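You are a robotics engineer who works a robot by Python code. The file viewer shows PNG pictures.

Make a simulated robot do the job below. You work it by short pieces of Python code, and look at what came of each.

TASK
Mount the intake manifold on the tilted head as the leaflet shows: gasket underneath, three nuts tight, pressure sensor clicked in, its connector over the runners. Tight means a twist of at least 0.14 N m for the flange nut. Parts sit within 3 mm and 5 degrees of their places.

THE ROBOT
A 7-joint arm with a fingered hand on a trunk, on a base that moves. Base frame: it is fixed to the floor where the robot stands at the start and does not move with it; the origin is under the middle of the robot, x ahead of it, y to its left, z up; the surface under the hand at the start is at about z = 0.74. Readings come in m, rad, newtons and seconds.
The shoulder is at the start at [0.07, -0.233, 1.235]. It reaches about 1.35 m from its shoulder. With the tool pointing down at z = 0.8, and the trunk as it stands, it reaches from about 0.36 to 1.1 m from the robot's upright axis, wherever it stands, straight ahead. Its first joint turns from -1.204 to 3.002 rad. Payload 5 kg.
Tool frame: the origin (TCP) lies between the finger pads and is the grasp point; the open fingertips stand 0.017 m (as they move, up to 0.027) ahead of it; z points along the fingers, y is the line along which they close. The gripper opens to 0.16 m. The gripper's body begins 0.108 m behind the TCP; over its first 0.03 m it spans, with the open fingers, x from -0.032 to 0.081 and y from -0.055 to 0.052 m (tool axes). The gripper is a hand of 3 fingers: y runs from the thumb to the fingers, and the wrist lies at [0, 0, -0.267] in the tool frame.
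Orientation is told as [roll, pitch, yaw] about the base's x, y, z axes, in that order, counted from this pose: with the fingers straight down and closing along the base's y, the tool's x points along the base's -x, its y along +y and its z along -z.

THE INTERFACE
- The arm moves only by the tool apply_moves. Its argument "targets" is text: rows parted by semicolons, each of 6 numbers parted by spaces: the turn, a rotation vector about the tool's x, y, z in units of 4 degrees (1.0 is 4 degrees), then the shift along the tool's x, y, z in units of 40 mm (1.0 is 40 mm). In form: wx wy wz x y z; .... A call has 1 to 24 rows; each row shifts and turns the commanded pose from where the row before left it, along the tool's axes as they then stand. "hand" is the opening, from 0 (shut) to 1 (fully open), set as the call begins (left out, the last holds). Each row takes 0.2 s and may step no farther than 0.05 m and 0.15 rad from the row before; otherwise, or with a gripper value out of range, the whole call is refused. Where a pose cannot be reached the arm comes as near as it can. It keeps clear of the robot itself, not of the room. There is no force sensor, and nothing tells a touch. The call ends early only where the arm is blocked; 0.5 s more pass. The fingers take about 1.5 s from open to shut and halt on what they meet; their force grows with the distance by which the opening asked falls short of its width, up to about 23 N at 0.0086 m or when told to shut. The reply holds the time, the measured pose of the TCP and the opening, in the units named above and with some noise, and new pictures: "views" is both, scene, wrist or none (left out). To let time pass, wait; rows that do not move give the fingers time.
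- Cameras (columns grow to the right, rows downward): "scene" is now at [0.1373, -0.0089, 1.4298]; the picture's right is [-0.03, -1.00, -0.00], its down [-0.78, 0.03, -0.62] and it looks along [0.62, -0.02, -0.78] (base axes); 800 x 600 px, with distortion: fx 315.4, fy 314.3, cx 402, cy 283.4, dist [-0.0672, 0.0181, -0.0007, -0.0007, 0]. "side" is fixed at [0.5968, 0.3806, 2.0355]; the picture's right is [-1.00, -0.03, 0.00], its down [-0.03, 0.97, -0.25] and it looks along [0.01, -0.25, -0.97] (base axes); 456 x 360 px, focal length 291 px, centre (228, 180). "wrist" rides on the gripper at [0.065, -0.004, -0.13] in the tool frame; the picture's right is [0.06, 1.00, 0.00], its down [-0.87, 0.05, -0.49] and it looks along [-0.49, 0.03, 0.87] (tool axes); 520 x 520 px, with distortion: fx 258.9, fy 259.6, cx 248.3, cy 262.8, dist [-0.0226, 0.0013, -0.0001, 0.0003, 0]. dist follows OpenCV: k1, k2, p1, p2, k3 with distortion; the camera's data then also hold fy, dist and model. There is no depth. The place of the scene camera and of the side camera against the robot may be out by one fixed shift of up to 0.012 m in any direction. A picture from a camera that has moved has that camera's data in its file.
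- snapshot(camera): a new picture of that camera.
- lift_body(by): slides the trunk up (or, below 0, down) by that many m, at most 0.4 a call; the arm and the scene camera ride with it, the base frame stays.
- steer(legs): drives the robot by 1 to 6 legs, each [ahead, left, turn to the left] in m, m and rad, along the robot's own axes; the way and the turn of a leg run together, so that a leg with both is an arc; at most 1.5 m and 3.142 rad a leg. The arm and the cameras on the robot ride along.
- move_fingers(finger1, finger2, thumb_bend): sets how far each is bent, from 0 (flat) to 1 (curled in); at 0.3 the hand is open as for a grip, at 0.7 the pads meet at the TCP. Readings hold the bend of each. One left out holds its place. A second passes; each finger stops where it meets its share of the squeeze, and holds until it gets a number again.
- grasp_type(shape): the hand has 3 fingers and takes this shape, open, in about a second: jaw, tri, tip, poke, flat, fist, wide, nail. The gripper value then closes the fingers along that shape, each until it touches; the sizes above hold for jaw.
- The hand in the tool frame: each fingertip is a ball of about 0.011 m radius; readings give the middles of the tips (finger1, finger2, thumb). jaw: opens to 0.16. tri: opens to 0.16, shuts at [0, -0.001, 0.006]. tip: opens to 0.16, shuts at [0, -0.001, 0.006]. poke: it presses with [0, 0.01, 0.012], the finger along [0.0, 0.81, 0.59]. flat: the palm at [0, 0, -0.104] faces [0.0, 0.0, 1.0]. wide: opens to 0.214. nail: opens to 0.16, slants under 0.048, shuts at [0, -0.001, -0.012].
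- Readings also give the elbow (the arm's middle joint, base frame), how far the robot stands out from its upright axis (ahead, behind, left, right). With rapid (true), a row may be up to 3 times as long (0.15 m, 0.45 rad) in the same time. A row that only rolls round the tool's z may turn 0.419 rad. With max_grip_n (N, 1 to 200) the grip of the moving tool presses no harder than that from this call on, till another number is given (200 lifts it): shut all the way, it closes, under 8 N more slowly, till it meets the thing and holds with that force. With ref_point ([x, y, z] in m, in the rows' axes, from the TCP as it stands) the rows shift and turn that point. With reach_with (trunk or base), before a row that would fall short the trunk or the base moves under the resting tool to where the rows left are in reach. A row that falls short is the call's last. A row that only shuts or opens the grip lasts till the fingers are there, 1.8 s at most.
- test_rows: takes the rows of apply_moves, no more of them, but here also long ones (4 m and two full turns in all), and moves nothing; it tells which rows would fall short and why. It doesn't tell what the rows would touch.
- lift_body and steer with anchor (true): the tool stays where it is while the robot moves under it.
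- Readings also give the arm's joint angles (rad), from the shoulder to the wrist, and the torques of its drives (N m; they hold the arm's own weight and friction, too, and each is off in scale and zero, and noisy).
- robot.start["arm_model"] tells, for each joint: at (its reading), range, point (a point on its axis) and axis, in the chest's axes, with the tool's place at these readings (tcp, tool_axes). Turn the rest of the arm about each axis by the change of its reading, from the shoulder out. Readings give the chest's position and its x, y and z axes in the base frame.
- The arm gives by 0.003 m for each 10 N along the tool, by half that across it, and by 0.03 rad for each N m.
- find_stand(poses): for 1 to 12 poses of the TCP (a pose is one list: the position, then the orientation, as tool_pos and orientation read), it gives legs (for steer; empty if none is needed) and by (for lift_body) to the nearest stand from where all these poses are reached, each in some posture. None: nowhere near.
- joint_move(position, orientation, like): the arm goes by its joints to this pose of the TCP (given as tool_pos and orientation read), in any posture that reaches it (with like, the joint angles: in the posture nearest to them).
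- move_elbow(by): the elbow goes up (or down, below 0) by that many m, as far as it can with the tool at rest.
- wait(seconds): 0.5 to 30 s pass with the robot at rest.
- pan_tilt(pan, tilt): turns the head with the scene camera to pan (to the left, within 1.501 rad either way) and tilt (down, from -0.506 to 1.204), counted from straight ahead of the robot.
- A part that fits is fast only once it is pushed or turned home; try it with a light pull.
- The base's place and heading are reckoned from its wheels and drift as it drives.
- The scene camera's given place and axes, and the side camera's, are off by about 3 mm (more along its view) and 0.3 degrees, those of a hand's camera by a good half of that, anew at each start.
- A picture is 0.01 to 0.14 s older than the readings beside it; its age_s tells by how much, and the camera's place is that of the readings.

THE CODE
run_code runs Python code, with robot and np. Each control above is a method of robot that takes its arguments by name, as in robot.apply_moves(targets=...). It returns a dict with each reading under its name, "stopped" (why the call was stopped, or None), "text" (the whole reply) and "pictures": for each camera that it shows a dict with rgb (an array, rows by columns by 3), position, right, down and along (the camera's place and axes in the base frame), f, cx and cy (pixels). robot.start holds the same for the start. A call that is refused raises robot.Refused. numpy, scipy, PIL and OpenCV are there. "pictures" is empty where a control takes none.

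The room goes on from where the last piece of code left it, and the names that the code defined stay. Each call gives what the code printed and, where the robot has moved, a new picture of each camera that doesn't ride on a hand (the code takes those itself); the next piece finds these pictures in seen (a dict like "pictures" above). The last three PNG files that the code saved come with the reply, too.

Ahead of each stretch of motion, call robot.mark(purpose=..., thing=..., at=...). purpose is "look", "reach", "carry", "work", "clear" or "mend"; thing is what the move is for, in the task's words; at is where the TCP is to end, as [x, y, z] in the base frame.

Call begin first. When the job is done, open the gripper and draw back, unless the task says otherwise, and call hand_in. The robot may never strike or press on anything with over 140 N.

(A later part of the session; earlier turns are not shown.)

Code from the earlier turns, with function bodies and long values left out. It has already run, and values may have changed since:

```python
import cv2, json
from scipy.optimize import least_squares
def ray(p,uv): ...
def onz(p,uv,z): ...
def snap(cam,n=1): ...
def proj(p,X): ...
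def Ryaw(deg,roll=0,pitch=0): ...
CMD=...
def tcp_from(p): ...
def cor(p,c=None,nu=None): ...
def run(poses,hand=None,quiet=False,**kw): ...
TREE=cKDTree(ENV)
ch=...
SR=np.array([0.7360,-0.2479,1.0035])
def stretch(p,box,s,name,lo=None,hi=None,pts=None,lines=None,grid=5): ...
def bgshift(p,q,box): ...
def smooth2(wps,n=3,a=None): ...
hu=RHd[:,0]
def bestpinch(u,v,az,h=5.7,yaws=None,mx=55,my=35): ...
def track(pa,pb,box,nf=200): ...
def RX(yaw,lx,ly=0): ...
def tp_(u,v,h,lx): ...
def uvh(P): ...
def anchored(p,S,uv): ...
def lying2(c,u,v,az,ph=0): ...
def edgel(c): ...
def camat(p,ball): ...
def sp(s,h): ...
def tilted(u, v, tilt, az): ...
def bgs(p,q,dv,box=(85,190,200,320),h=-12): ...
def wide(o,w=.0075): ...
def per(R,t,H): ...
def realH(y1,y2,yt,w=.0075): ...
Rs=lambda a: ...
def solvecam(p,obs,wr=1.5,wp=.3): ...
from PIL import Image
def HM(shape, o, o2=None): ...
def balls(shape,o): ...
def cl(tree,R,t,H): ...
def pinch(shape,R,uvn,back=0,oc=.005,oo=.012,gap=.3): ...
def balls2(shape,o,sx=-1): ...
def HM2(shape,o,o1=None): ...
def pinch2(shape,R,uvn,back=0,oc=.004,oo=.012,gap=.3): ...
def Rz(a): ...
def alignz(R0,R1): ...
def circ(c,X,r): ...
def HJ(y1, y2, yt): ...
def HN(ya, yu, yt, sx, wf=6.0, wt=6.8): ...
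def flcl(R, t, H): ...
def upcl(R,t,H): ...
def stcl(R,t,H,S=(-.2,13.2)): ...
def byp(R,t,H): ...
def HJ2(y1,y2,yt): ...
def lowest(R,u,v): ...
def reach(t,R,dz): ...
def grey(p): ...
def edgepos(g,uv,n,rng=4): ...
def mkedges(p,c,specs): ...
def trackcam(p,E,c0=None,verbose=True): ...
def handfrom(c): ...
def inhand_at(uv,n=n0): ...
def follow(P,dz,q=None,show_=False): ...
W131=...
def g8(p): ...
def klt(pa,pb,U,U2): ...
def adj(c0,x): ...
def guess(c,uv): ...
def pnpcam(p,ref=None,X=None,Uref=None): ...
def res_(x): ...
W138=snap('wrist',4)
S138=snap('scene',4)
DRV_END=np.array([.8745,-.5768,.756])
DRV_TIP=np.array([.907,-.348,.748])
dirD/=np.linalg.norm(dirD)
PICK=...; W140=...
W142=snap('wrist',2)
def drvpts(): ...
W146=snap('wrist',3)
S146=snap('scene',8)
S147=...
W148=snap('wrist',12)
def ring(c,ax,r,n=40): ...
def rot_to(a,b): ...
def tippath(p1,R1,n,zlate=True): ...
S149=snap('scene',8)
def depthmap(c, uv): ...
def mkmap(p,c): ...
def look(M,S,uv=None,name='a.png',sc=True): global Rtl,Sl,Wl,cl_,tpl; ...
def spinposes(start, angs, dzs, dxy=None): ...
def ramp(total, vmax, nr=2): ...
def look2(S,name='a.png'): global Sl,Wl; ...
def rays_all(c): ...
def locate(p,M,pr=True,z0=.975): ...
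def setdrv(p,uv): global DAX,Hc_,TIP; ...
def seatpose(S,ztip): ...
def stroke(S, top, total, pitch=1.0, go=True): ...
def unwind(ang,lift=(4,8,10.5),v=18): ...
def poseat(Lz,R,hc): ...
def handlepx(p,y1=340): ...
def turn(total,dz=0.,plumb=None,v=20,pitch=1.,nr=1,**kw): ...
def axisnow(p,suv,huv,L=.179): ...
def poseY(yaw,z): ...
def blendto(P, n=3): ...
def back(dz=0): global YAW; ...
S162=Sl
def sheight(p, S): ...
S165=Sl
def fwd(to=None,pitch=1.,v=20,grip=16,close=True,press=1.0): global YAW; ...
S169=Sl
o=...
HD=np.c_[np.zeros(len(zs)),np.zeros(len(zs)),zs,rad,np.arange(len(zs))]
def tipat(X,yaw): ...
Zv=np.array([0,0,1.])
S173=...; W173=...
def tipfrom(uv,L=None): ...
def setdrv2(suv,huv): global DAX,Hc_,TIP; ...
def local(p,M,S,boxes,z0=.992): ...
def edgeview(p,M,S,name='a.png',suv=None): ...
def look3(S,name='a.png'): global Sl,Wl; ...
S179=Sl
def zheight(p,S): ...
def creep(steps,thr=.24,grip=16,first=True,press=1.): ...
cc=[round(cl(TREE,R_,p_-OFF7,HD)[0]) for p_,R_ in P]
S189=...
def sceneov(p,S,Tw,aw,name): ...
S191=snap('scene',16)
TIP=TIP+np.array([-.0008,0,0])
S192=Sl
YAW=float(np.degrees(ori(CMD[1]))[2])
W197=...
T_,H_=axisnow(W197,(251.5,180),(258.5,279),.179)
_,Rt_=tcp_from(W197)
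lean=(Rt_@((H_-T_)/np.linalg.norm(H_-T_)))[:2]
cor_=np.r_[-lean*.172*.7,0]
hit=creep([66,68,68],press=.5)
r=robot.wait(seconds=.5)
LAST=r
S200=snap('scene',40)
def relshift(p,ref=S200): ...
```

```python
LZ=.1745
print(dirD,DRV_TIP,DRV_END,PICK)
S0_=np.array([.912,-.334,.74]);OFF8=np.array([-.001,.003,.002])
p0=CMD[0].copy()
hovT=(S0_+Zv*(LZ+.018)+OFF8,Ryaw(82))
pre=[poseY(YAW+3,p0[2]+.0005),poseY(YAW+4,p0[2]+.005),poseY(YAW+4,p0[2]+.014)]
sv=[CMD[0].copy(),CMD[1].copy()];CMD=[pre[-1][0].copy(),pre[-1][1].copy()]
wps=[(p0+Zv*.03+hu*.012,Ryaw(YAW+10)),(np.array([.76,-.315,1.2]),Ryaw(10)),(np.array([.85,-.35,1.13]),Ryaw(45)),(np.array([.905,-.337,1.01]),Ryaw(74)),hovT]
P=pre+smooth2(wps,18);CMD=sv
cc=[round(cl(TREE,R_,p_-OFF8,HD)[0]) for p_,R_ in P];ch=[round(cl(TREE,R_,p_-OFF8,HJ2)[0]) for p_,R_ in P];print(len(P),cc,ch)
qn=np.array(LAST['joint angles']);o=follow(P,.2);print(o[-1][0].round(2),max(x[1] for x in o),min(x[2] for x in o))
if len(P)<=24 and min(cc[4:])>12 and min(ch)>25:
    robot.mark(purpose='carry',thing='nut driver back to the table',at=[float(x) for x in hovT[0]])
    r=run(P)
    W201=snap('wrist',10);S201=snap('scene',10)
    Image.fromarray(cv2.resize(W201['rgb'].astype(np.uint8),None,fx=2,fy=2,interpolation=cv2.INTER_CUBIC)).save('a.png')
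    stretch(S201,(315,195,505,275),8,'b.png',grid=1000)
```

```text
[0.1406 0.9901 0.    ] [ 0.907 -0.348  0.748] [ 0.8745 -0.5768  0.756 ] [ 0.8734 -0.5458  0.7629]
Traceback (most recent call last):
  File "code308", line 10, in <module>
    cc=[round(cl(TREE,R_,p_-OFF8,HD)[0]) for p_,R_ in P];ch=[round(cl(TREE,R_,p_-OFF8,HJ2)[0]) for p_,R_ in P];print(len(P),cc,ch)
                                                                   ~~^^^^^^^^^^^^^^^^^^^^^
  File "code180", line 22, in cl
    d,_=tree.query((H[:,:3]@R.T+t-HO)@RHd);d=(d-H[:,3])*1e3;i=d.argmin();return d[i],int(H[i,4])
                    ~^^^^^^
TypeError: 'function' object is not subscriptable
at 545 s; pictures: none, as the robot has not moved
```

```python
try: Hj=HJ2(.024)
except Exception as e: print(e);Hj=None
print(None if Hj is None else (Hj.shape,Hj[:,:3].min(0),Hj[:,:3].max(0)), type(HN))
```

```text
HJ2() missing 2 required positional arguments: 'y2' and 'yt'
None <class 'function'>
at 545 s; pictures: none, as the robot has not moved
```

```python
Hj=HJ2(20,20,20)
ch=[round(cl(TREE,R_,p_-OFF8,Hj)[0]) for p_,R_ in P];print(len(P),cc,ch)
qn=np.array(LAST['joint angles']);o=follow(P,.2);print(o[-1][0].round(2),max(x[1] for x in o),min(x[2] for x in o))
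if len(P)<=24 and min(cc[4:])>12 and min(ch)>25:
    robot.mark(purpose='carry',thing='nut driver back to the table',at=[float(x) for x in hovT[0]])
    r=run(P)
    W201=snap('wrist',10);S201=snap('scene',10)
    Image.fromarray(cv2.resize(W201['rgb'].astype(np.uint8),None,fx=2,fy=2,interpolation=cv2.INTER_CUBIC)).save('a.png')
    stretch(S201,(315,195,505,275),8,'b.png',grid=1000)
```

```text
21 [-6, -2, 7, 11, 18, 25, 35, 49, 61, 71, 85, 99, 108, 116, 123, 130, 136, 144, 155, 157, 158] [42, 47, 56, 59, 69, 74, 80, 89, 96, 98, 98, 95, 92, 89, 83, 78, 80, 89, 98, 100, 100]
[ 1.65  0.58 -2.06  1.26 -1.16  0.19 -0.73] 7.076576801158188e-16 0.16201643713475755
t 549.9 pos [0.9076, -0.3369, 0.9402] ori [-0.23 -0.11 81.47] w 0.0191 stopped None
  err mm [-3.4 -5.9  5.7] deg [ 0.08 -0.24 -0.53] q [1.712, 0.585, -2.164, 1.323, -1.091, 0.227, -0.658]
  tips [[0.0147, 0.0201, 0.006], [-0.0148, 0.0192, 0.0059], [0.0, -0.02, 0.0042]] tq [57.21, -1.1, 16.76, -3.66, 0.17, 0.12, 0.1]
at 550 s; pictures: scene, side, a.png, b.png
```

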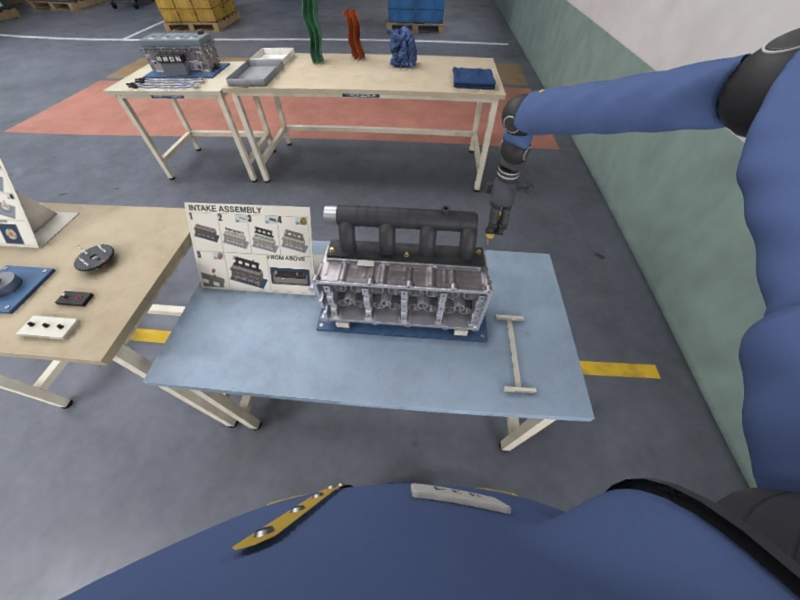

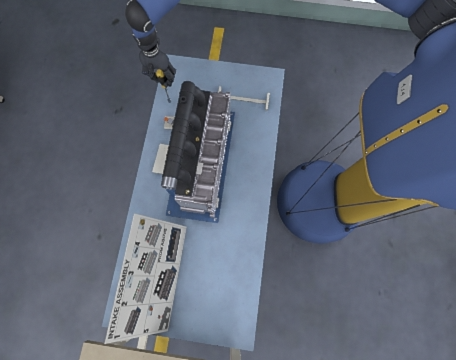

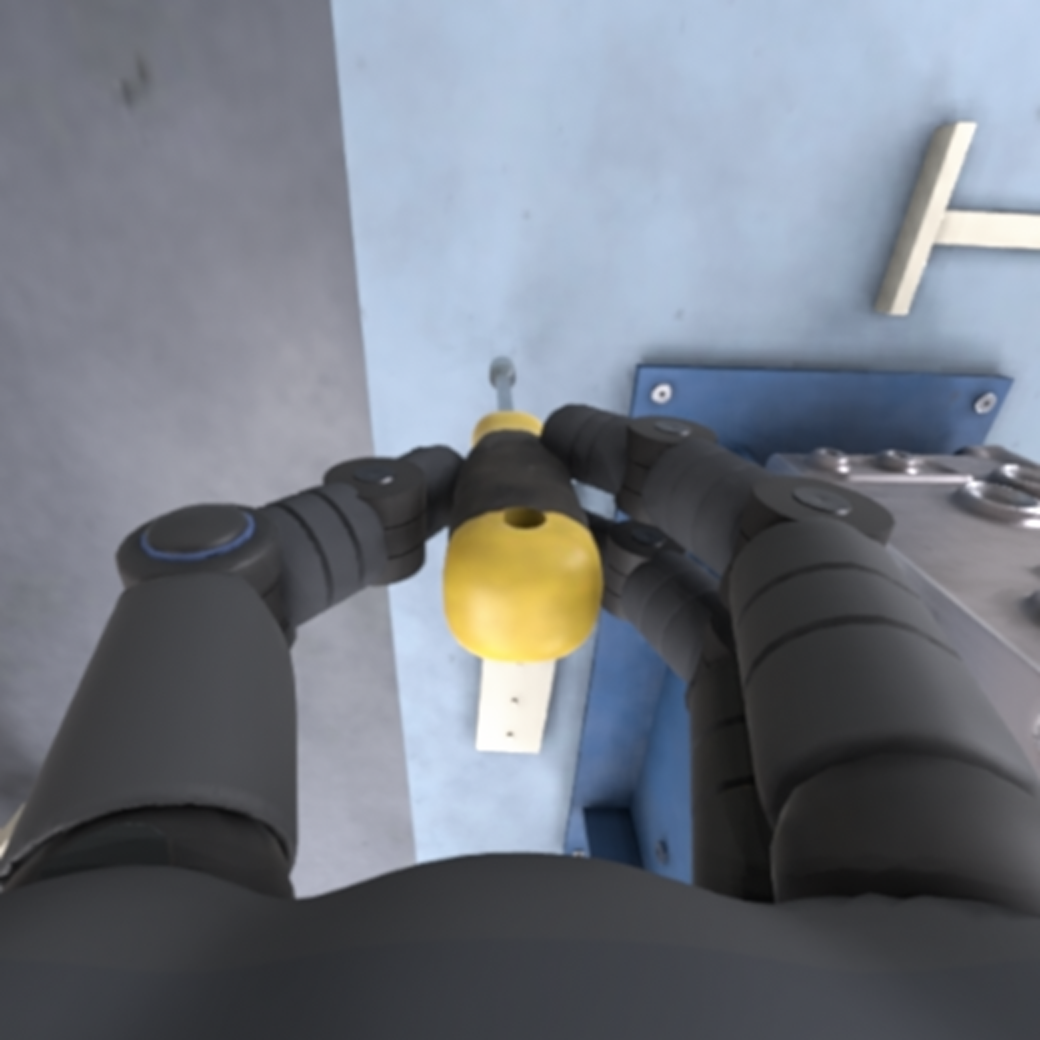

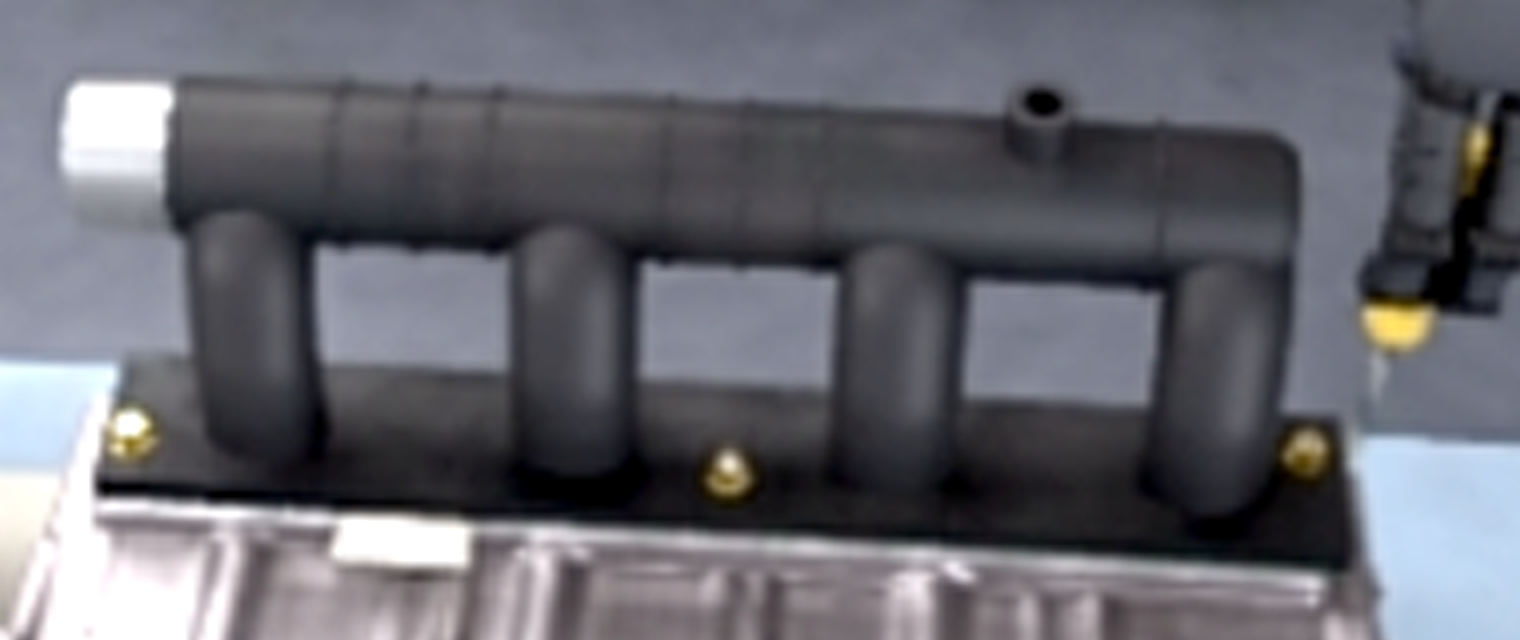

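```python
c146=dict(cor(W146));tp146,Rt146=tcp_from(W146);print(tp146,(tp146+Rt146@np.array([-.0003,-.0003,.2103])))
M146=mkmap(W146,c146);M146['c']=c146
k=M146['k']!=2
for key in ('U','X','k'): M146[key]=M146[key][k]
# the head's end is not in the rough model: keep table and floor features only
k=(M146['U'][:,1]<215)|(M146['U'][:,0]<300)
for key in ('U','X','k'): M146[key]=M146[key][k]
c201=locate(W201,M146,z0=.745);tpl,Rtl=handfrom(c201);print(tpl,(CMD[0]-tpl)*1e3,tcp_from(W201)[0])
setdrv2((251,185),(261.5,293))
print('socket',tpl+Rtl@TIP)
# sensor views
for nm_,W in (('a',W131),('b',W138),('c',W142)):
    c=cor(W);u=proj(c,np.array([.903,-.236,.77]));x0,y0=int(u[0])-35,int(u[1])-35;print(u,c['position'])
    stretch(W,(x0,y0,x0+70,y0+70),12,nm_+'.png',lo=0,hi=255,grid=10)
```

```text
[ 0.9221 -0.33    0.9507] [ 0.923  -0.329   0.7404]
pnp [ 1.45  0.72 -0.92  0.17  0.08  0.09] 14 0.11000000000000001 [ 0  0  0 14]
[ 0.9088 -0.338   0.9396] [ 2.1634  6.9674 -5.1303] [ 0.9077 -0.3391  0.9404]
TIP [ -5.    3.  174.5] handle [  1.9   5.1 -44.8]
socket [ 0.9077 -0.3323  0.7651]
[128.5891 170.0136] [ 0.7423 -0.3581  1.1455]
[241.3453 353.6582] [ 0.8652 -0.5668  1.0593]
[254.043 309.59 ] [ 0.8907 -0.4868  1.0705]
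at 550 s; pictures: a.png, b.png, c.png
```

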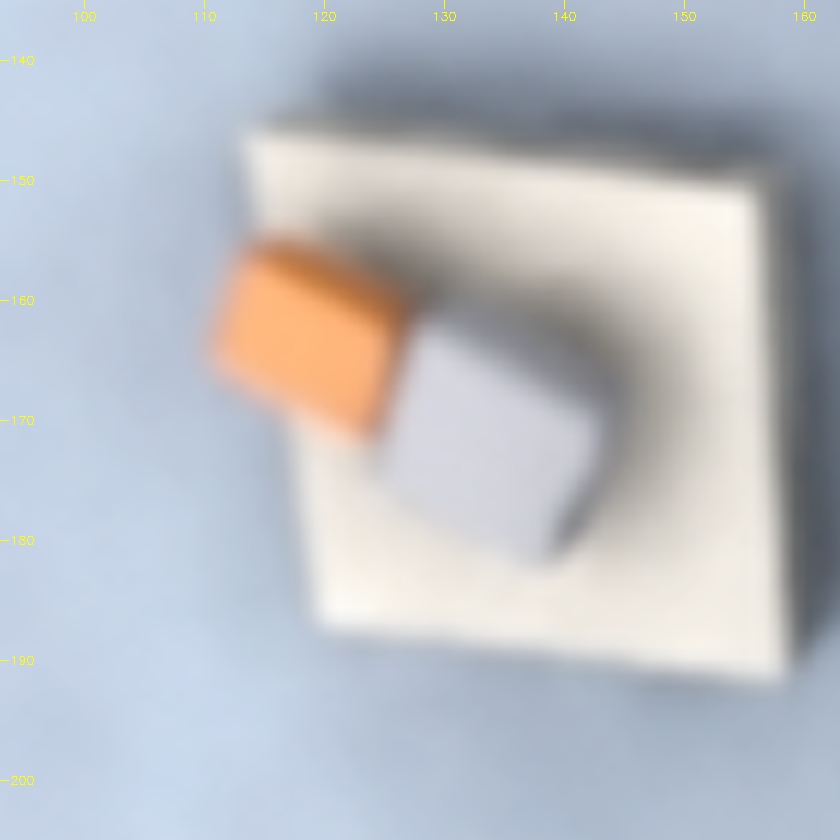

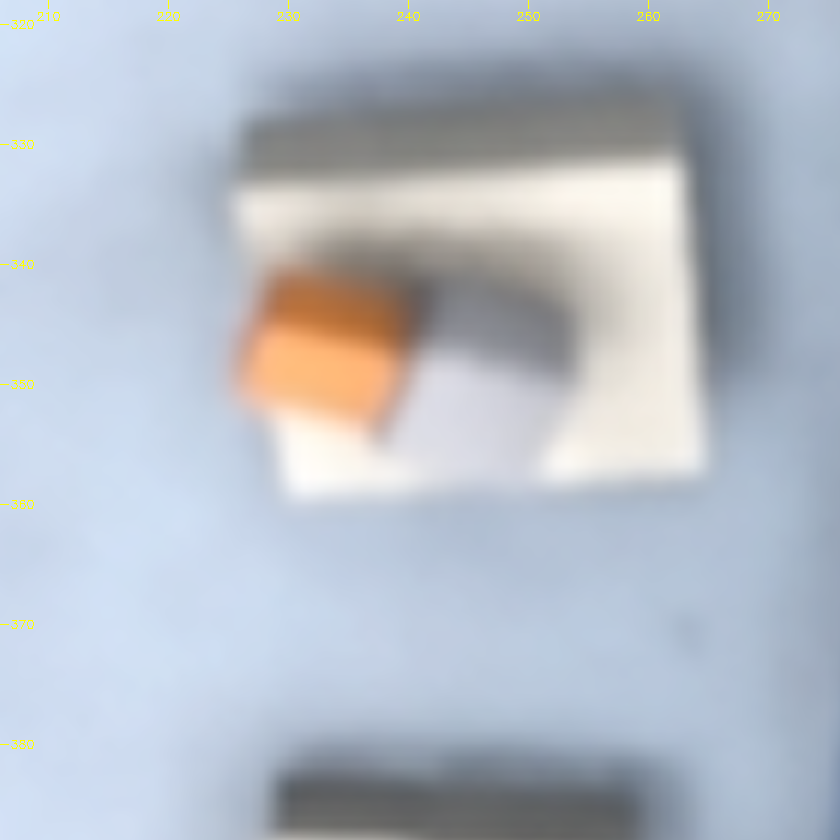

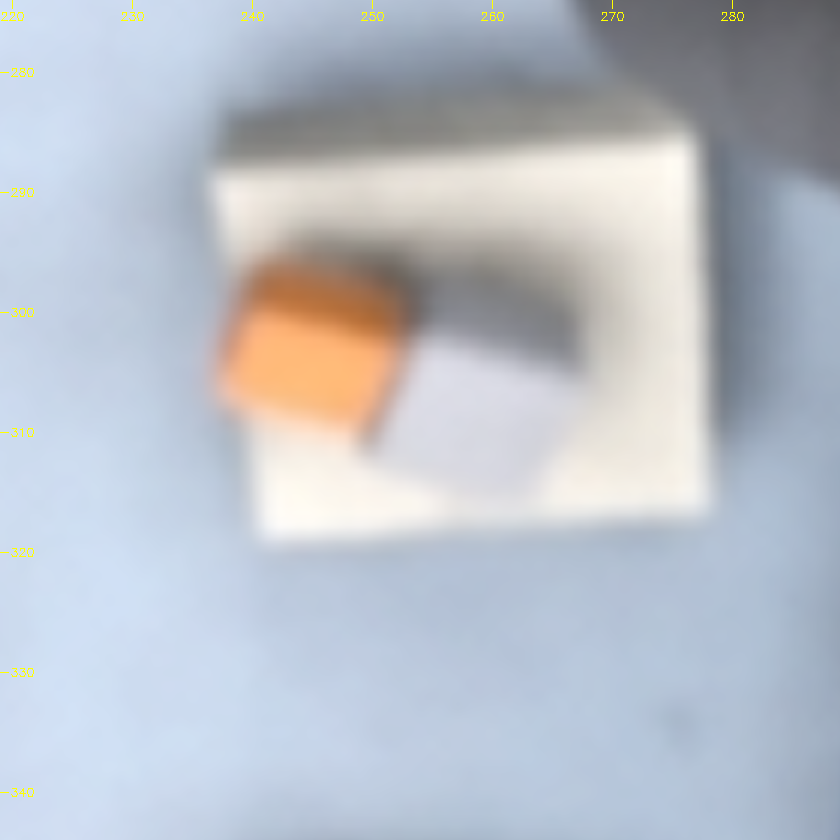

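```python
OFF8=CMD[0]-tpl
sk=tpl+Rtl@TIP;dz_=sk[2]-.7404+.0008
RD=Ryaw(82);p0=CMD[0].copy()
r=run([(p0-Zv*dz_*s,RD) for s in (.25,.6,.87,1)])
Cp=np.r_[sk[:2],.7404]-.0072*dirD;Lg2=.1705
def arc2(th): return Cp+Lg2*(-np.cos(th)*dirD+np.sin(th)*Zv)+.0072*(np.sin(th)*dirD+np.cos(th)*Zv)+Zv*.005+OFF8
th1=np.radians(88.3);d0=CMD[0]-arc2(th1);print(d0*1e3)
ths=np.radians([86,81.5,75.5,69,62,55,48,41,34,27.5,22,19])
P=[(arc2(t)+d0*np.array([1,1,max(0,1-i/6)]),RD) for i,t in enumerate(ths)]
robot.mark(purpose='carry',thing='nut driver, laid back on the table',at=[float(x) for x in arc2(np.radians(2.8))])
r=run(P,hand=0,max_grip_n=3)
W202=snap('wrist',8);S202=snap('scene',10)
Image.fromarray(cv2.resize(W202['rgb'].astype(np.uint8),None,fx=2,fy=2,interpolation=cv2.INTER_CUBIC)).save('a.png')
stretch(S202,(470,200,570,290),10,'b.png',grid=10)
```

```text
t 551.0 pos [0.9087, -0.3377, 0.9135] ori [-0.23 -0.17 81.25] w 0.0191 stopped None
  err mm [-2.3 -6.7  4.5] deg [ 0.14 -0.25 -0.75] q [1.677, 0.576, -2.164, 1.299, -1.066, 0.213, -0.665]
  tips [[0.0147, 0.0201, 0.006], [-0.0148, 0.0192, 0.0059], [0.0, -0.02, 0.0042]] tq [57.48, -1.96, 16.32, -3.52, 0.19, 0.06, 0.14]
[ 1.8546 -0.6286 -1.9378]
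t 553.7 pos [0.8864, -0.497, 0.8051] ori [-0.23 -0.29 81.25] w 0.0209 stopped None
  err mm [-2.  -6.6  2.5] deg [ 0.25 -0.27 -0.76] q [1.527, 0.7, -2.168, 1.136, -0.972, 0.211, -0.904]
  tips [[0.0148, 0.022, 0.0071], [-0.0153, 0.0223, 0.0057], [-0.0001, -0.022, 0.0052]] tq [54.68, 2.25, 14.35, -3.05, 0.2, 0.15, 0.1]
at 554 s; pictures: scene, side, a.png, b.png
```

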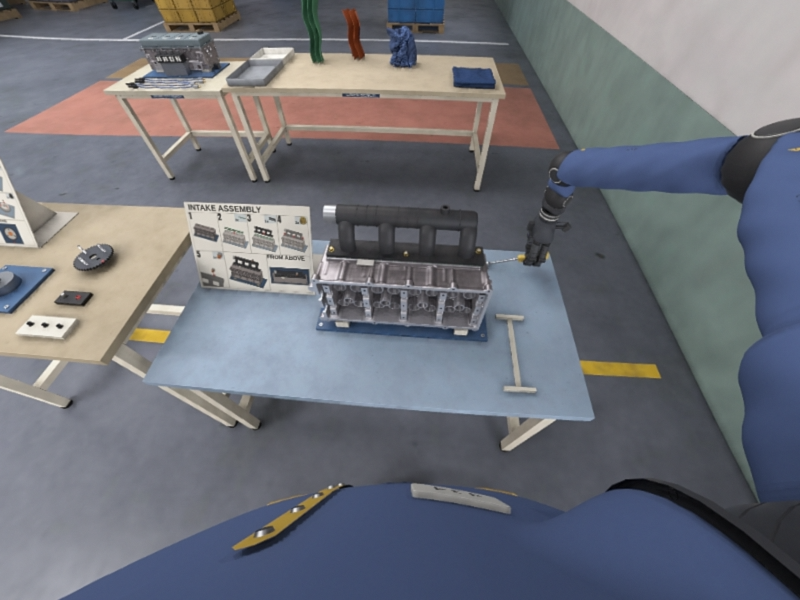

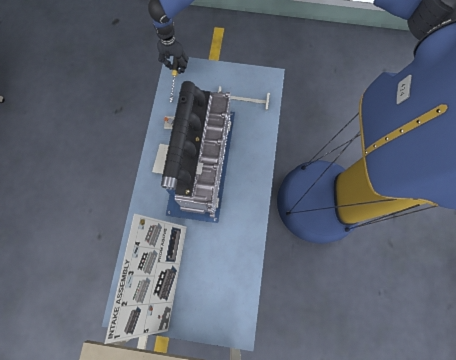

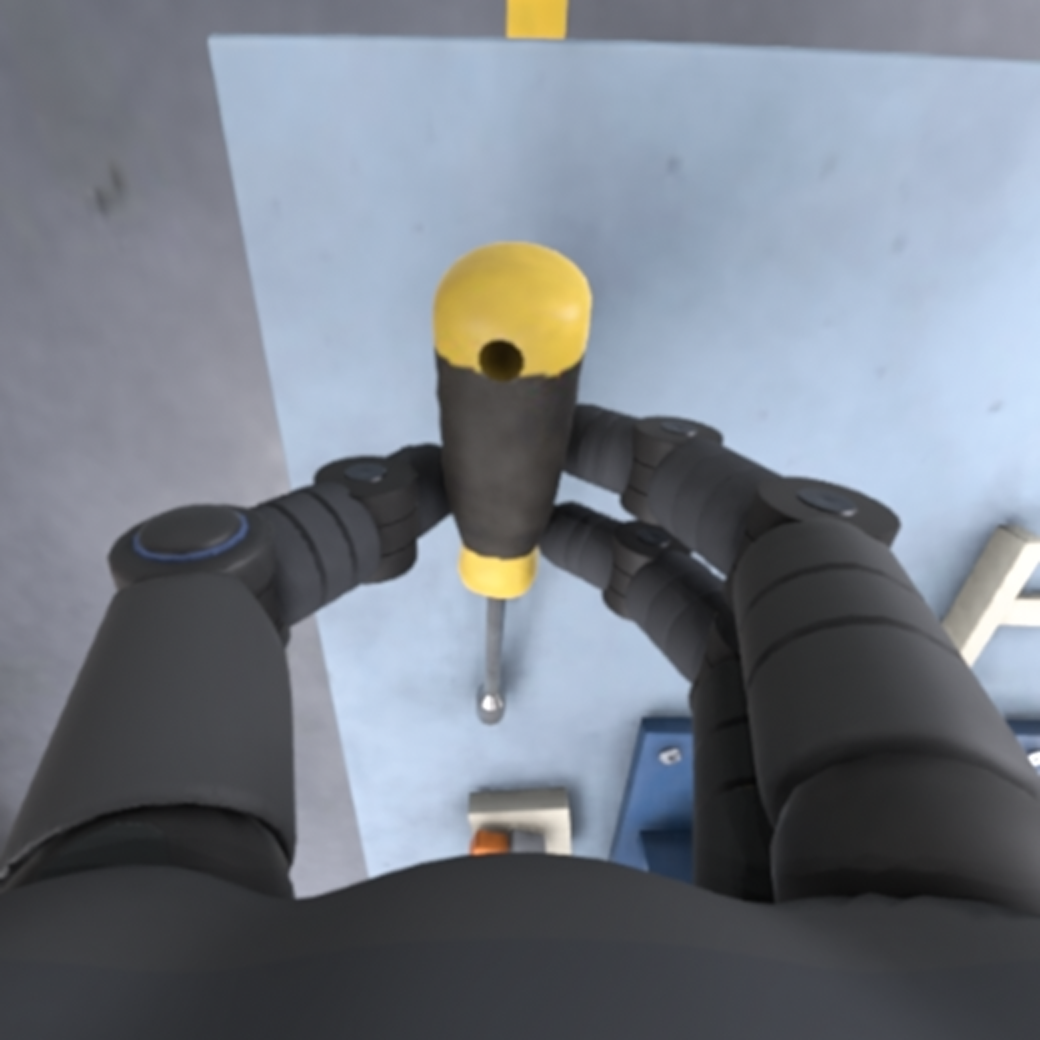

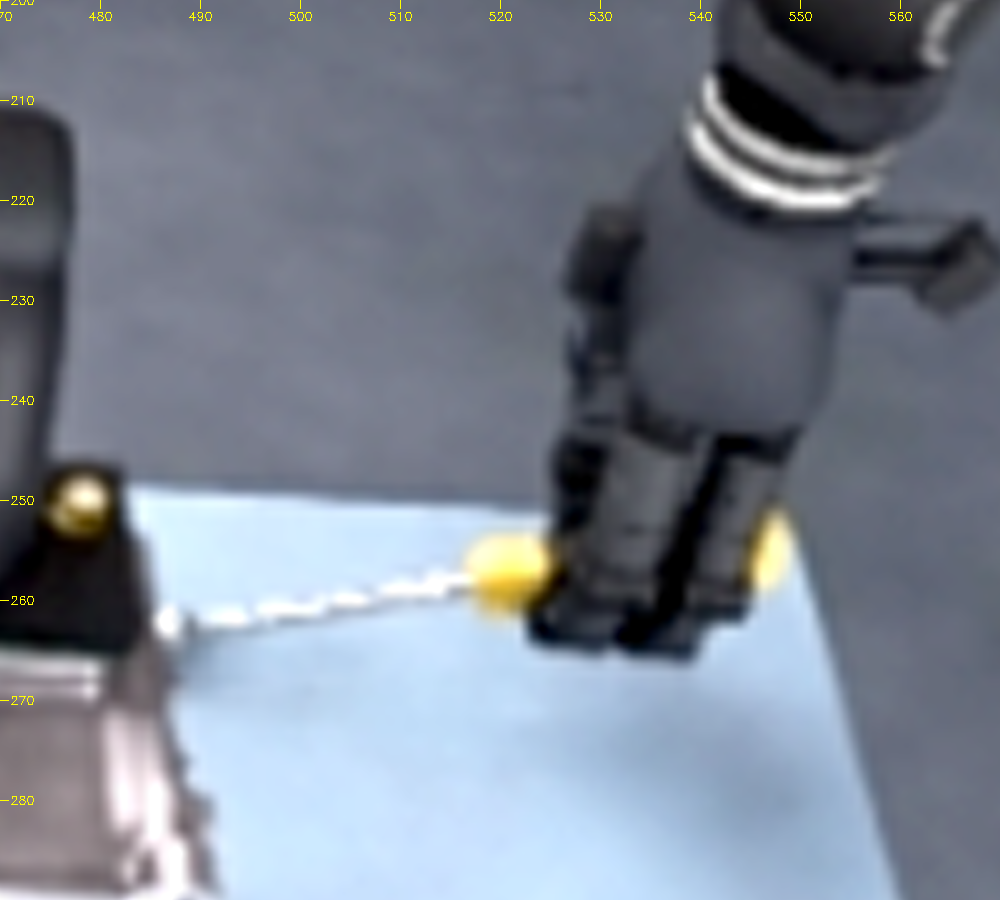

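```python
tp,Rt=tcp_from(W202);c=cor(W202)
sock_w=onz(c,np.array([245.2,355.]),.749);print('socket',sock_w)
d=ray(c,np.array([256.5,155.]));d=np.array(d[1] if isinstance(d,tuple) else d).ravel()
ts=np.arange(.05,.2,.0002);X=c['position']+np.outer(ts,d);i=np.argmin(abs(np.linalg.norm(X-sock_w,axis=1)-.2065));print('by length',X[i],'depth',(X[i]-c['position'])@c['along'])
a_,b_=Rt.T@(sock_w-tp),Rt.T@(X[i]-tp);g=a_+(b_-a_)*(-a_[0])/(b_[0]-a_[0]);print('axis at the fingers',g*1e3)
zfin=.7565+float(np.clip(g[2],.002,.009))
dz_=np.mean([tp[2],LAST['tool_pos'][2]])-zfin;print(zfin,dz_)
p0=CMD[0].copy();dxy=arc2(np.radians(2.8))-arc2(np.radians(19));dxy[2]=0
P=[(p0+dxy*(1-(1-s)**2)-Zv*dz_*s,RD) for s in (.18,.45,.7,.88,.97,1)]
r=run(P)
W203=snap('wrist',6);S203=snap('scene',8)
Image.fromarray(cv2.resize(W203['rgb'].astype(np.uint8),None,fx=1.6,fy=1.6,interpolation=cv2.INTER_CUBIC)).save('a.png')
Image.fromarray(np.hstack([stretch(p,(475,220,565,295),8,None,grid=10) for p in (S138,S203)])).save('b.png')
```

```text
socket [ 0.9039 -0.3471  0.749 ]
by length [ 0.8781 -0.545   0.802 ] depth 0.12381688793325009
axis at the fingers [ 0.      1.9137 15.4295]
0.7655 0.03934146003077965
t 555.2 pos [0.8826, -0.5061, 0.7677] ori [-0.23 -0.29 81.25] w 0.0209 stopped None
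  err mm [-4.2 -4.7  4.5] deg [ 0.25 -0.27 -0.76] q [1.473, 0.684, -2.168, 1.079, -0.932, 0.216, -0.927]
  tips [[0.0148, 0.022, 0.0071], [-0.0153, 0.0223, 0.0057], [-0.0001, -0.022, 0.0052]] tq [53.37, 3.86, 13.8, -2.81, 0.15, 0.06, 0.17]
at 555 s; pictures: scene, side, a.png, b.png
```

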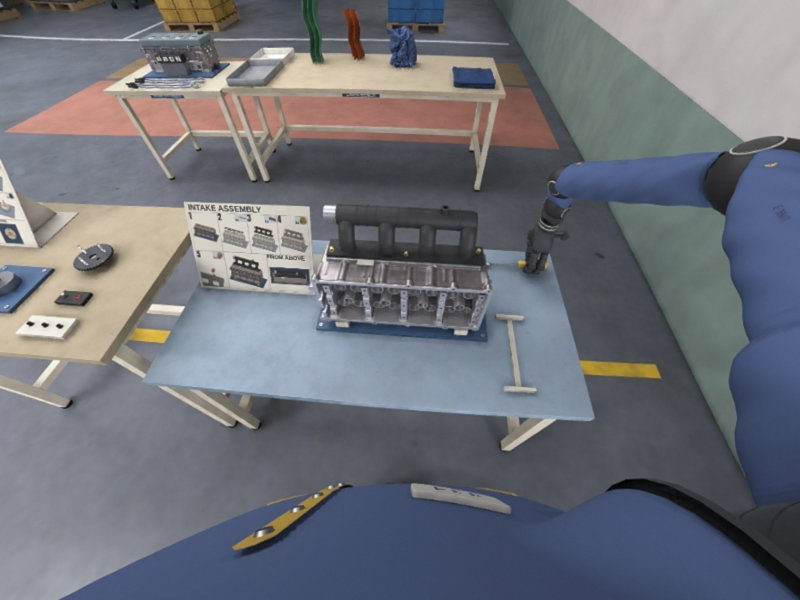

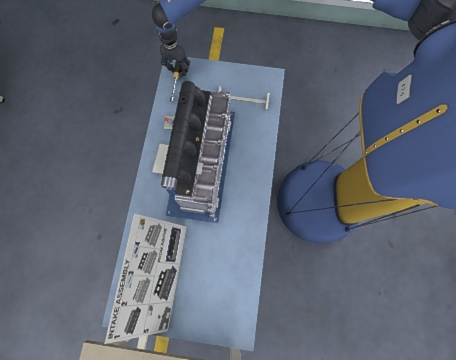

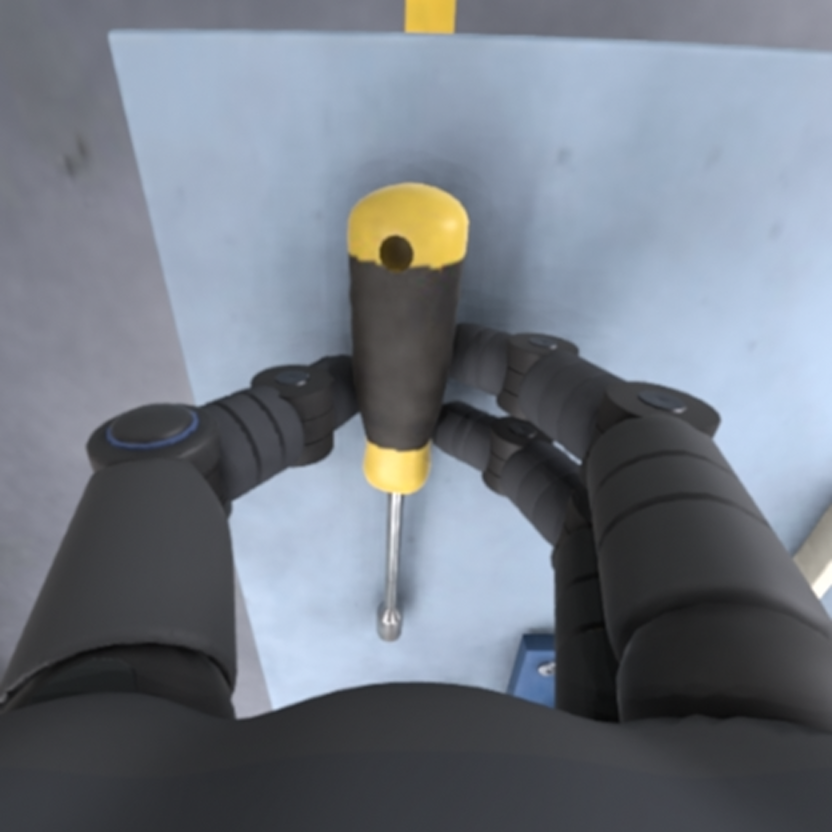

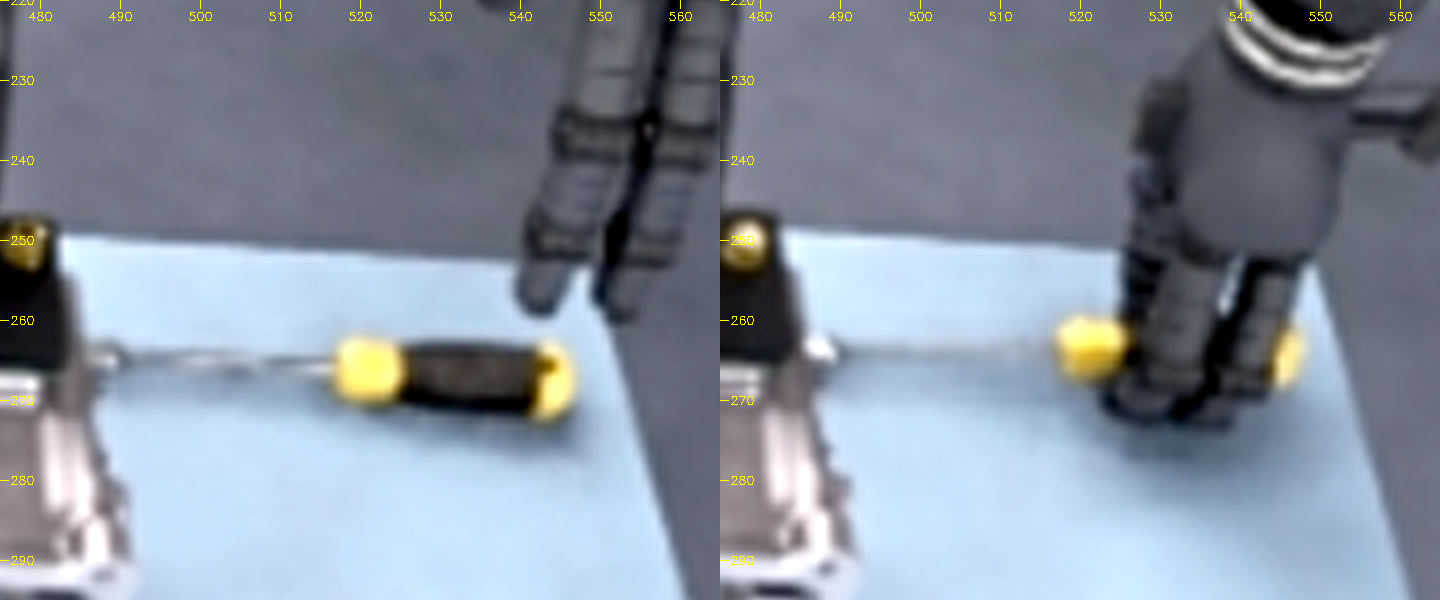

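```python
def ycen(p,box):
    x0,y0,x1,y1=box;rgb=p['rgb'][y0:y1,x0:x1].astype(float);w=np.clip(rgb[...,0]-rgb[...,2]-20,0,50);yy,xx=np.mgrid[y0:y1,x0:x1];return np.array([(w*xx).sum(),(w*yy).sum()])/w.sum()+.5
def tri2(cs,us):
    s=least_squares(lambda X:np.concatenate([proj(c,X)-u for c,u in zip(cs,us)]),np.array([.88,-.45,.76]));return s.x,s.fun.round(2)
u3=ycen(S203,(514,256,526,272));w3=ycen(W203,(222,272,275,312));print(u3,w3,tri2([cor(S203),cor(W203)],[u3,w3]))
u0=ycen(S138,(514,258,526,274));print(u0,onz(cor(S138),u0,.7527))
c=cor(W138);u=proj(c,onz(cor(S138),u0,.7527));w0=ycen(W138,(int(u[0])-18,int(u[1])-16,int(u[0])+18,int(u[1])+16));print(w0,tri2([cor(S138),c],[u0,w0]))
print(tcp_from(W203)[0],tcp_from(W140)[0],bgshift(S138,S203,(325,283,485,335)))
Image.fromarray(np.hstack([W140['rgb'],W203['rgb']]).astype(np.uint8)).resize((1560,780)).save('a.png')
```

```text
[521.97   263.7587] [247.6752 292.8455] (array([ 0.8866, -0.4787,  0.7719]), array([-0.64, -1.05,  0.15, -0.14]))
[521.6672 266.8667] [ 0.8864 -0.4871  0.7527]
[236.5083 197.9243] (array([ 0.8864, -0.4838,  0.7561]), array([-0.61, -0.58,  0.18, -0.2 ]))
[ 0.8836 -0.5062  0.7673] [ 0.8802 -0.5475  0.7622] (array([ 0.02, -0.72]), 0.983)
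at 555 s; pictures: a.png
```

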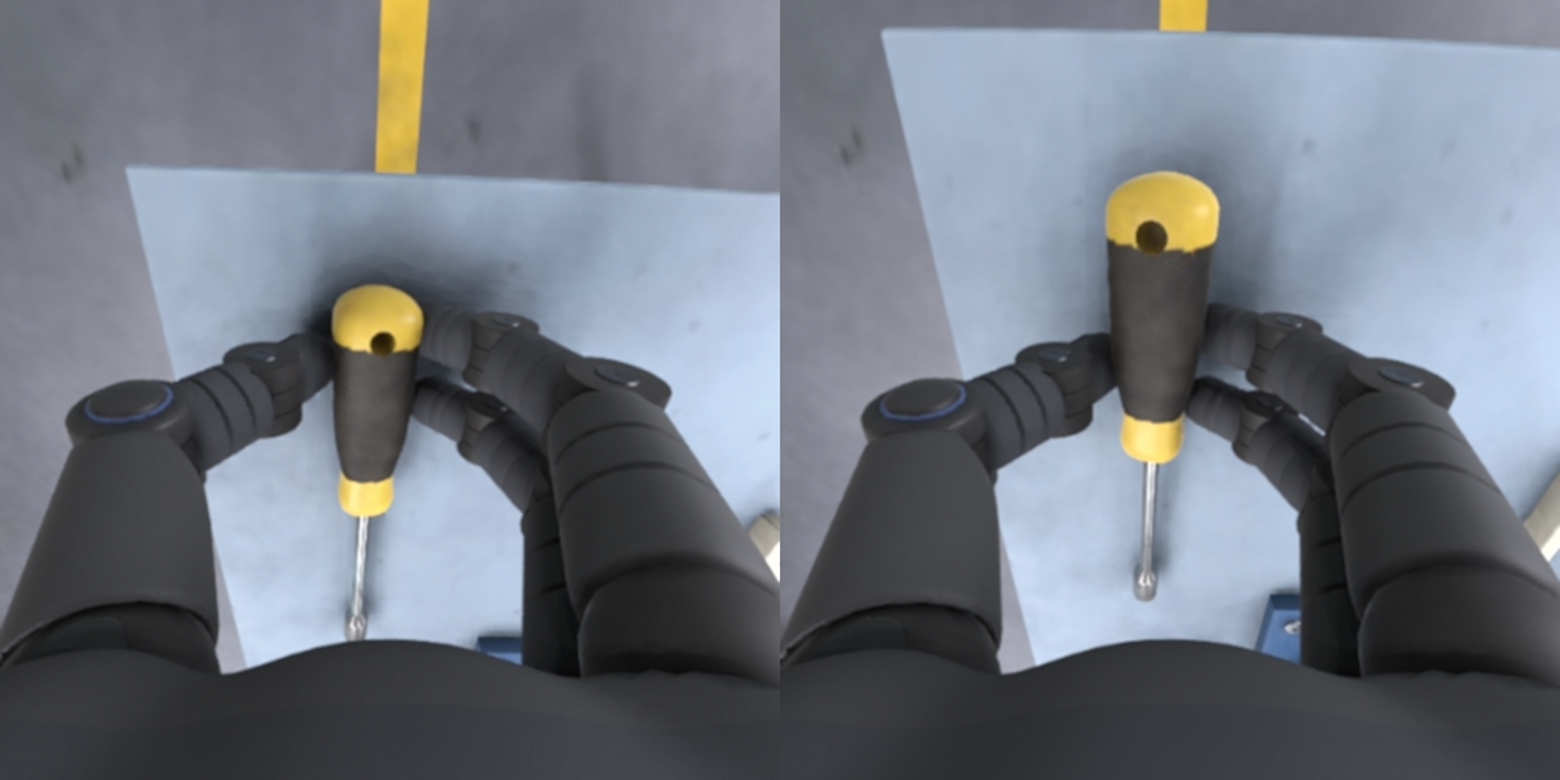

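```python
p0=CMD[0].copy()
r=run([(p0-Zv*z*1e-3,RD) for z in (3,6.5,8.8)])
robot.mark(purpose='clear',thing='nut driver',at=[float(x) for x in CMD[0]])
r=run([tuple(CMD)],hand=.036/.16)
W204=snap('wrist',6);S204=snap('scene',8)
Image.fromarray(np.hstack([W203['rgb'],W204['rgb']]).astype(np.uint8)).resize((1560,780)).save('a.png')
Image.fromarray(np.hstack([stretch(p,(475,220,565,295),8,None,grid=10) for p in (S138,S204)])).save('b.png')
```

```text
t 556.3 pos [0.8852, -0.5065, 0.7582] ori [-0.23 -0.17 81.25] w 0.0209 stopped None
  err mm [-1.6 -5.1  3.8] deg [ 0.14 -0.25 -0.75] q [1.459, 0.677, -2.166, 1.061, -0.925, 0.218, -0.93]
  tips [[0.0148, 0.022, 0.0071], [-0.0153, 0.0223, 0.0057], [-0.0001, -0.022, 0.0052]] tq [53.51, 4.33, 13.01, -4.01, -0.04, 0.05, 0.07]
t 557.8 pos [0.8854, -0.5063, 0.7581] ori [-0.23 -0.17 81.25] w 0.0378 stopped None
  err mm [-1.4 -4.9  3.7] deg [ 0.14 -0.25 -0.75] q [1.459, 0.677, -2.168, 1.061, -0.925, 0.216, -0.93]
  tips [[0.0147, 0.0299, 0.0063], [-0.0142, 0.0294, 0.0058], [0.0003, -0.0294, 0.0048]] tq [53.88, 4.22, 14.06, -3.41, 0.14, 0.14, 0.17]
at 558 s; pictures: scene, side, a.png, b.png
```

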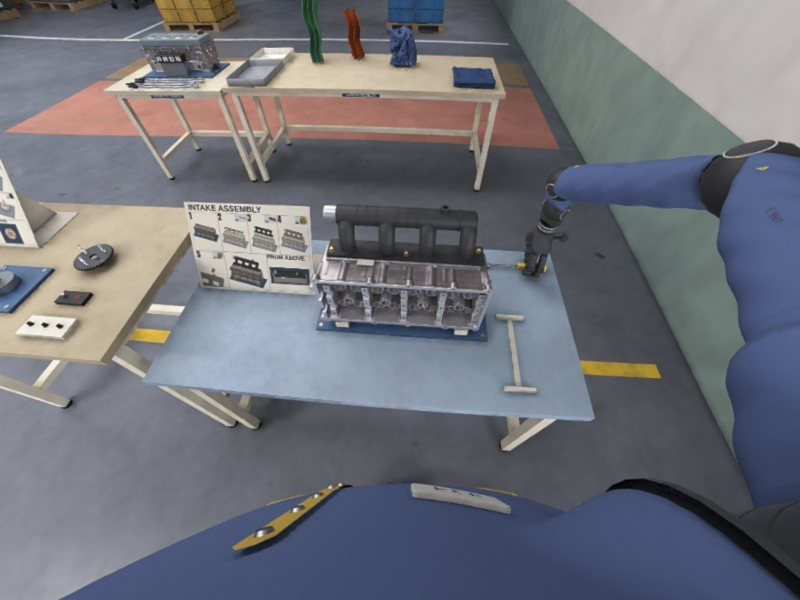

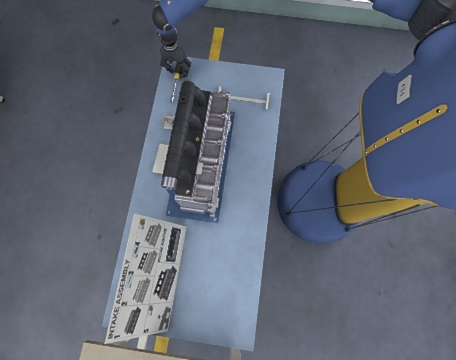

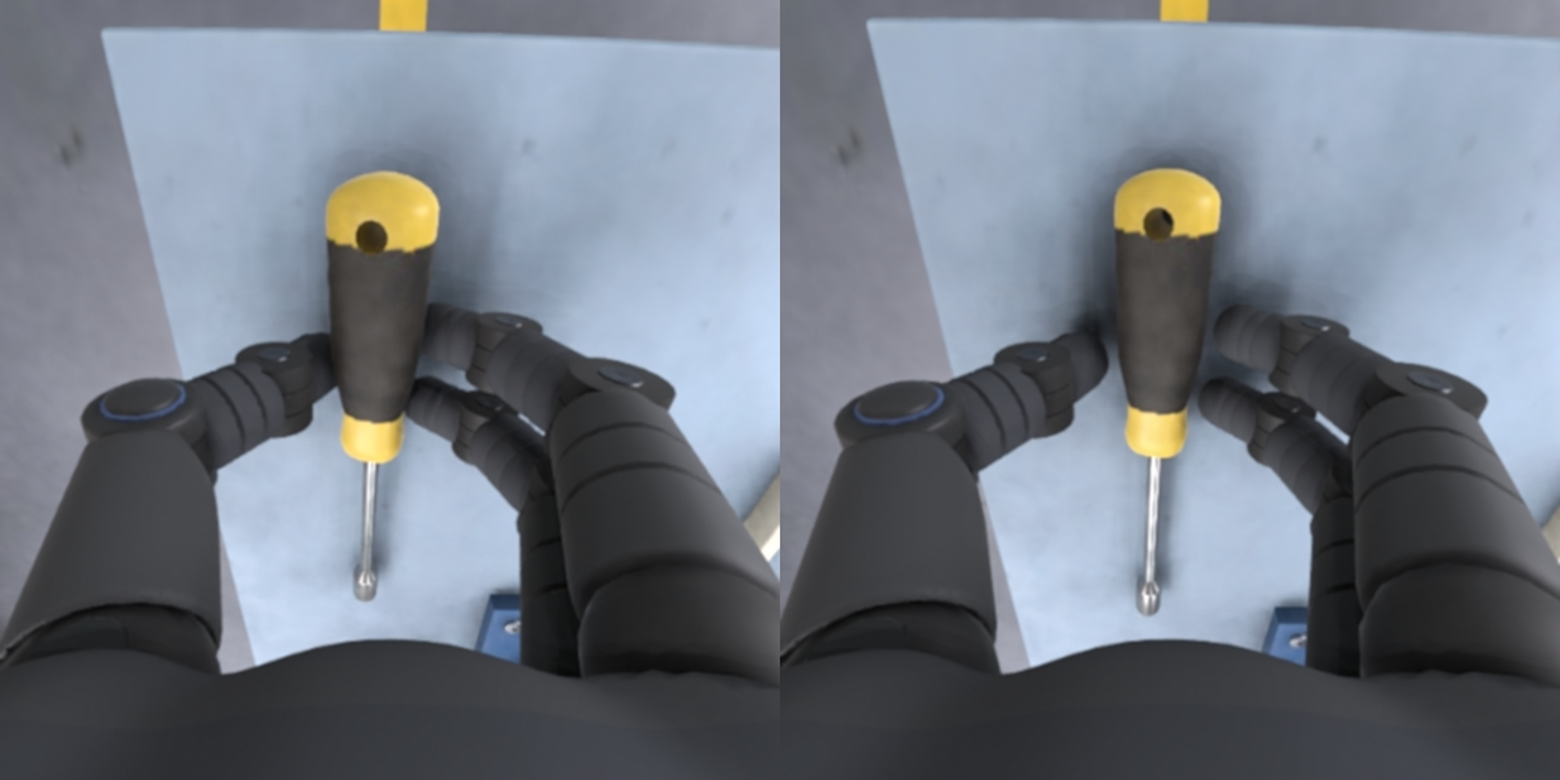

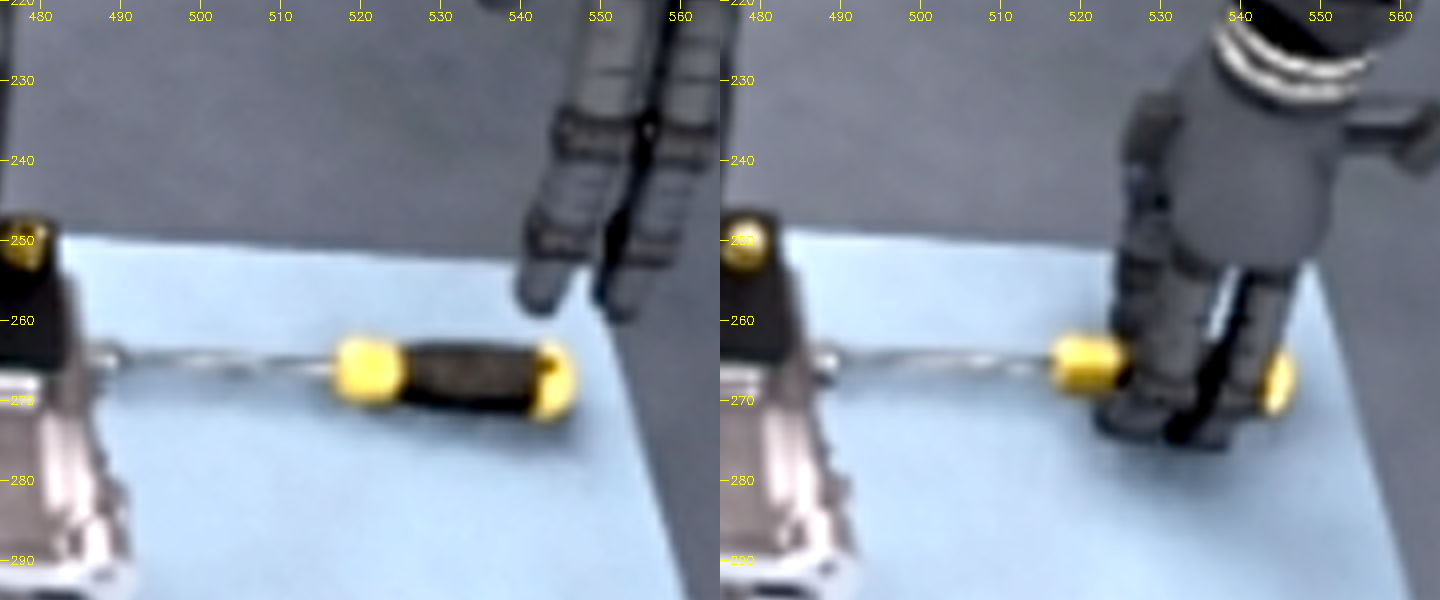

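```python
ob={'W131':(W131,[(128,161.3),(143.3,169.5),(138.3,182.3),(124,175)],[(113.8,156.7),(126,162.8),(123.2,171.8),(110.2,165)],[(113,145.7),(156.5,150.3),(159,192),(119.7,187.3)]),
'W138':(W138,[(241,347.2),(253.8,350),(250.5,359),(238.3,356)],[(228,344.6),(239.5,347.8),(237,353.8),(225.6,351)],[(225.3,333.7),(263,331),(265,357.5),(230.3,359.7)]),
'W142':(W142,[(253.5,301.5),(267.5,305.3),(263,316),(249.3,312.3)],[(240,299.5),(252,302.5),(248.7,310),(237,307)],[(236.5,288.3),(277,285),(278.5,317),(241,319.3)])}
cams=[cor(v[0]) for v in ob.values()]
for j,nm in ((1,'body'),(2,'conn'),(3,'block')):
    X=np.array([tri2(cams,[np.array(v[j][i]) for v in ob.values()])[0] for i in range(4)]);print(nm,X.mean(0),X[:,2],np.linalg.norm(X-np.roll(X,1,0),axis=1)*1e3)
# side views of the sensor
for nm_,W in (('a',W202),('b',W173),('c',W148)):
    c=cor(W);u=proj(c,np.array([.903,-.236,.765]));x0,y0=int(u[0])-35,int(u[1])-35;print(u,c['position'])
    stretch(W,(x0,y0,x0+70,y0+70),12,nm_+'.png',lo=0,hi=255,grid=10)
```

```text
body [ 0.8967 -0.2336  0.7672] [0.767  0.766  0.7682 0.7675] [21.1801 22.205  20.2556 21.5138]
conn [ 0.9174 -0.242   0.7658] [0.7637 0.7664 0.7667 0.7666] [12.9198 18.6724 14.5775 18.908 ]
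block [ 0.8967 -0.233   0.752 ] [0.7516 0.7512 0.7524 0.7529] [60.2896 61.3372 61.3517 60.455 ]
[254.7736 428.9483] [ 0.8794 -0.5615  0.9351]
[416.3011 230.0584] [0.7797 0.2024 1.3262]
[362.7057 168.7213] [ 0.7582 -0.013   1.3594]
at 558 s; pictures: a.png, b.png, c.png
```

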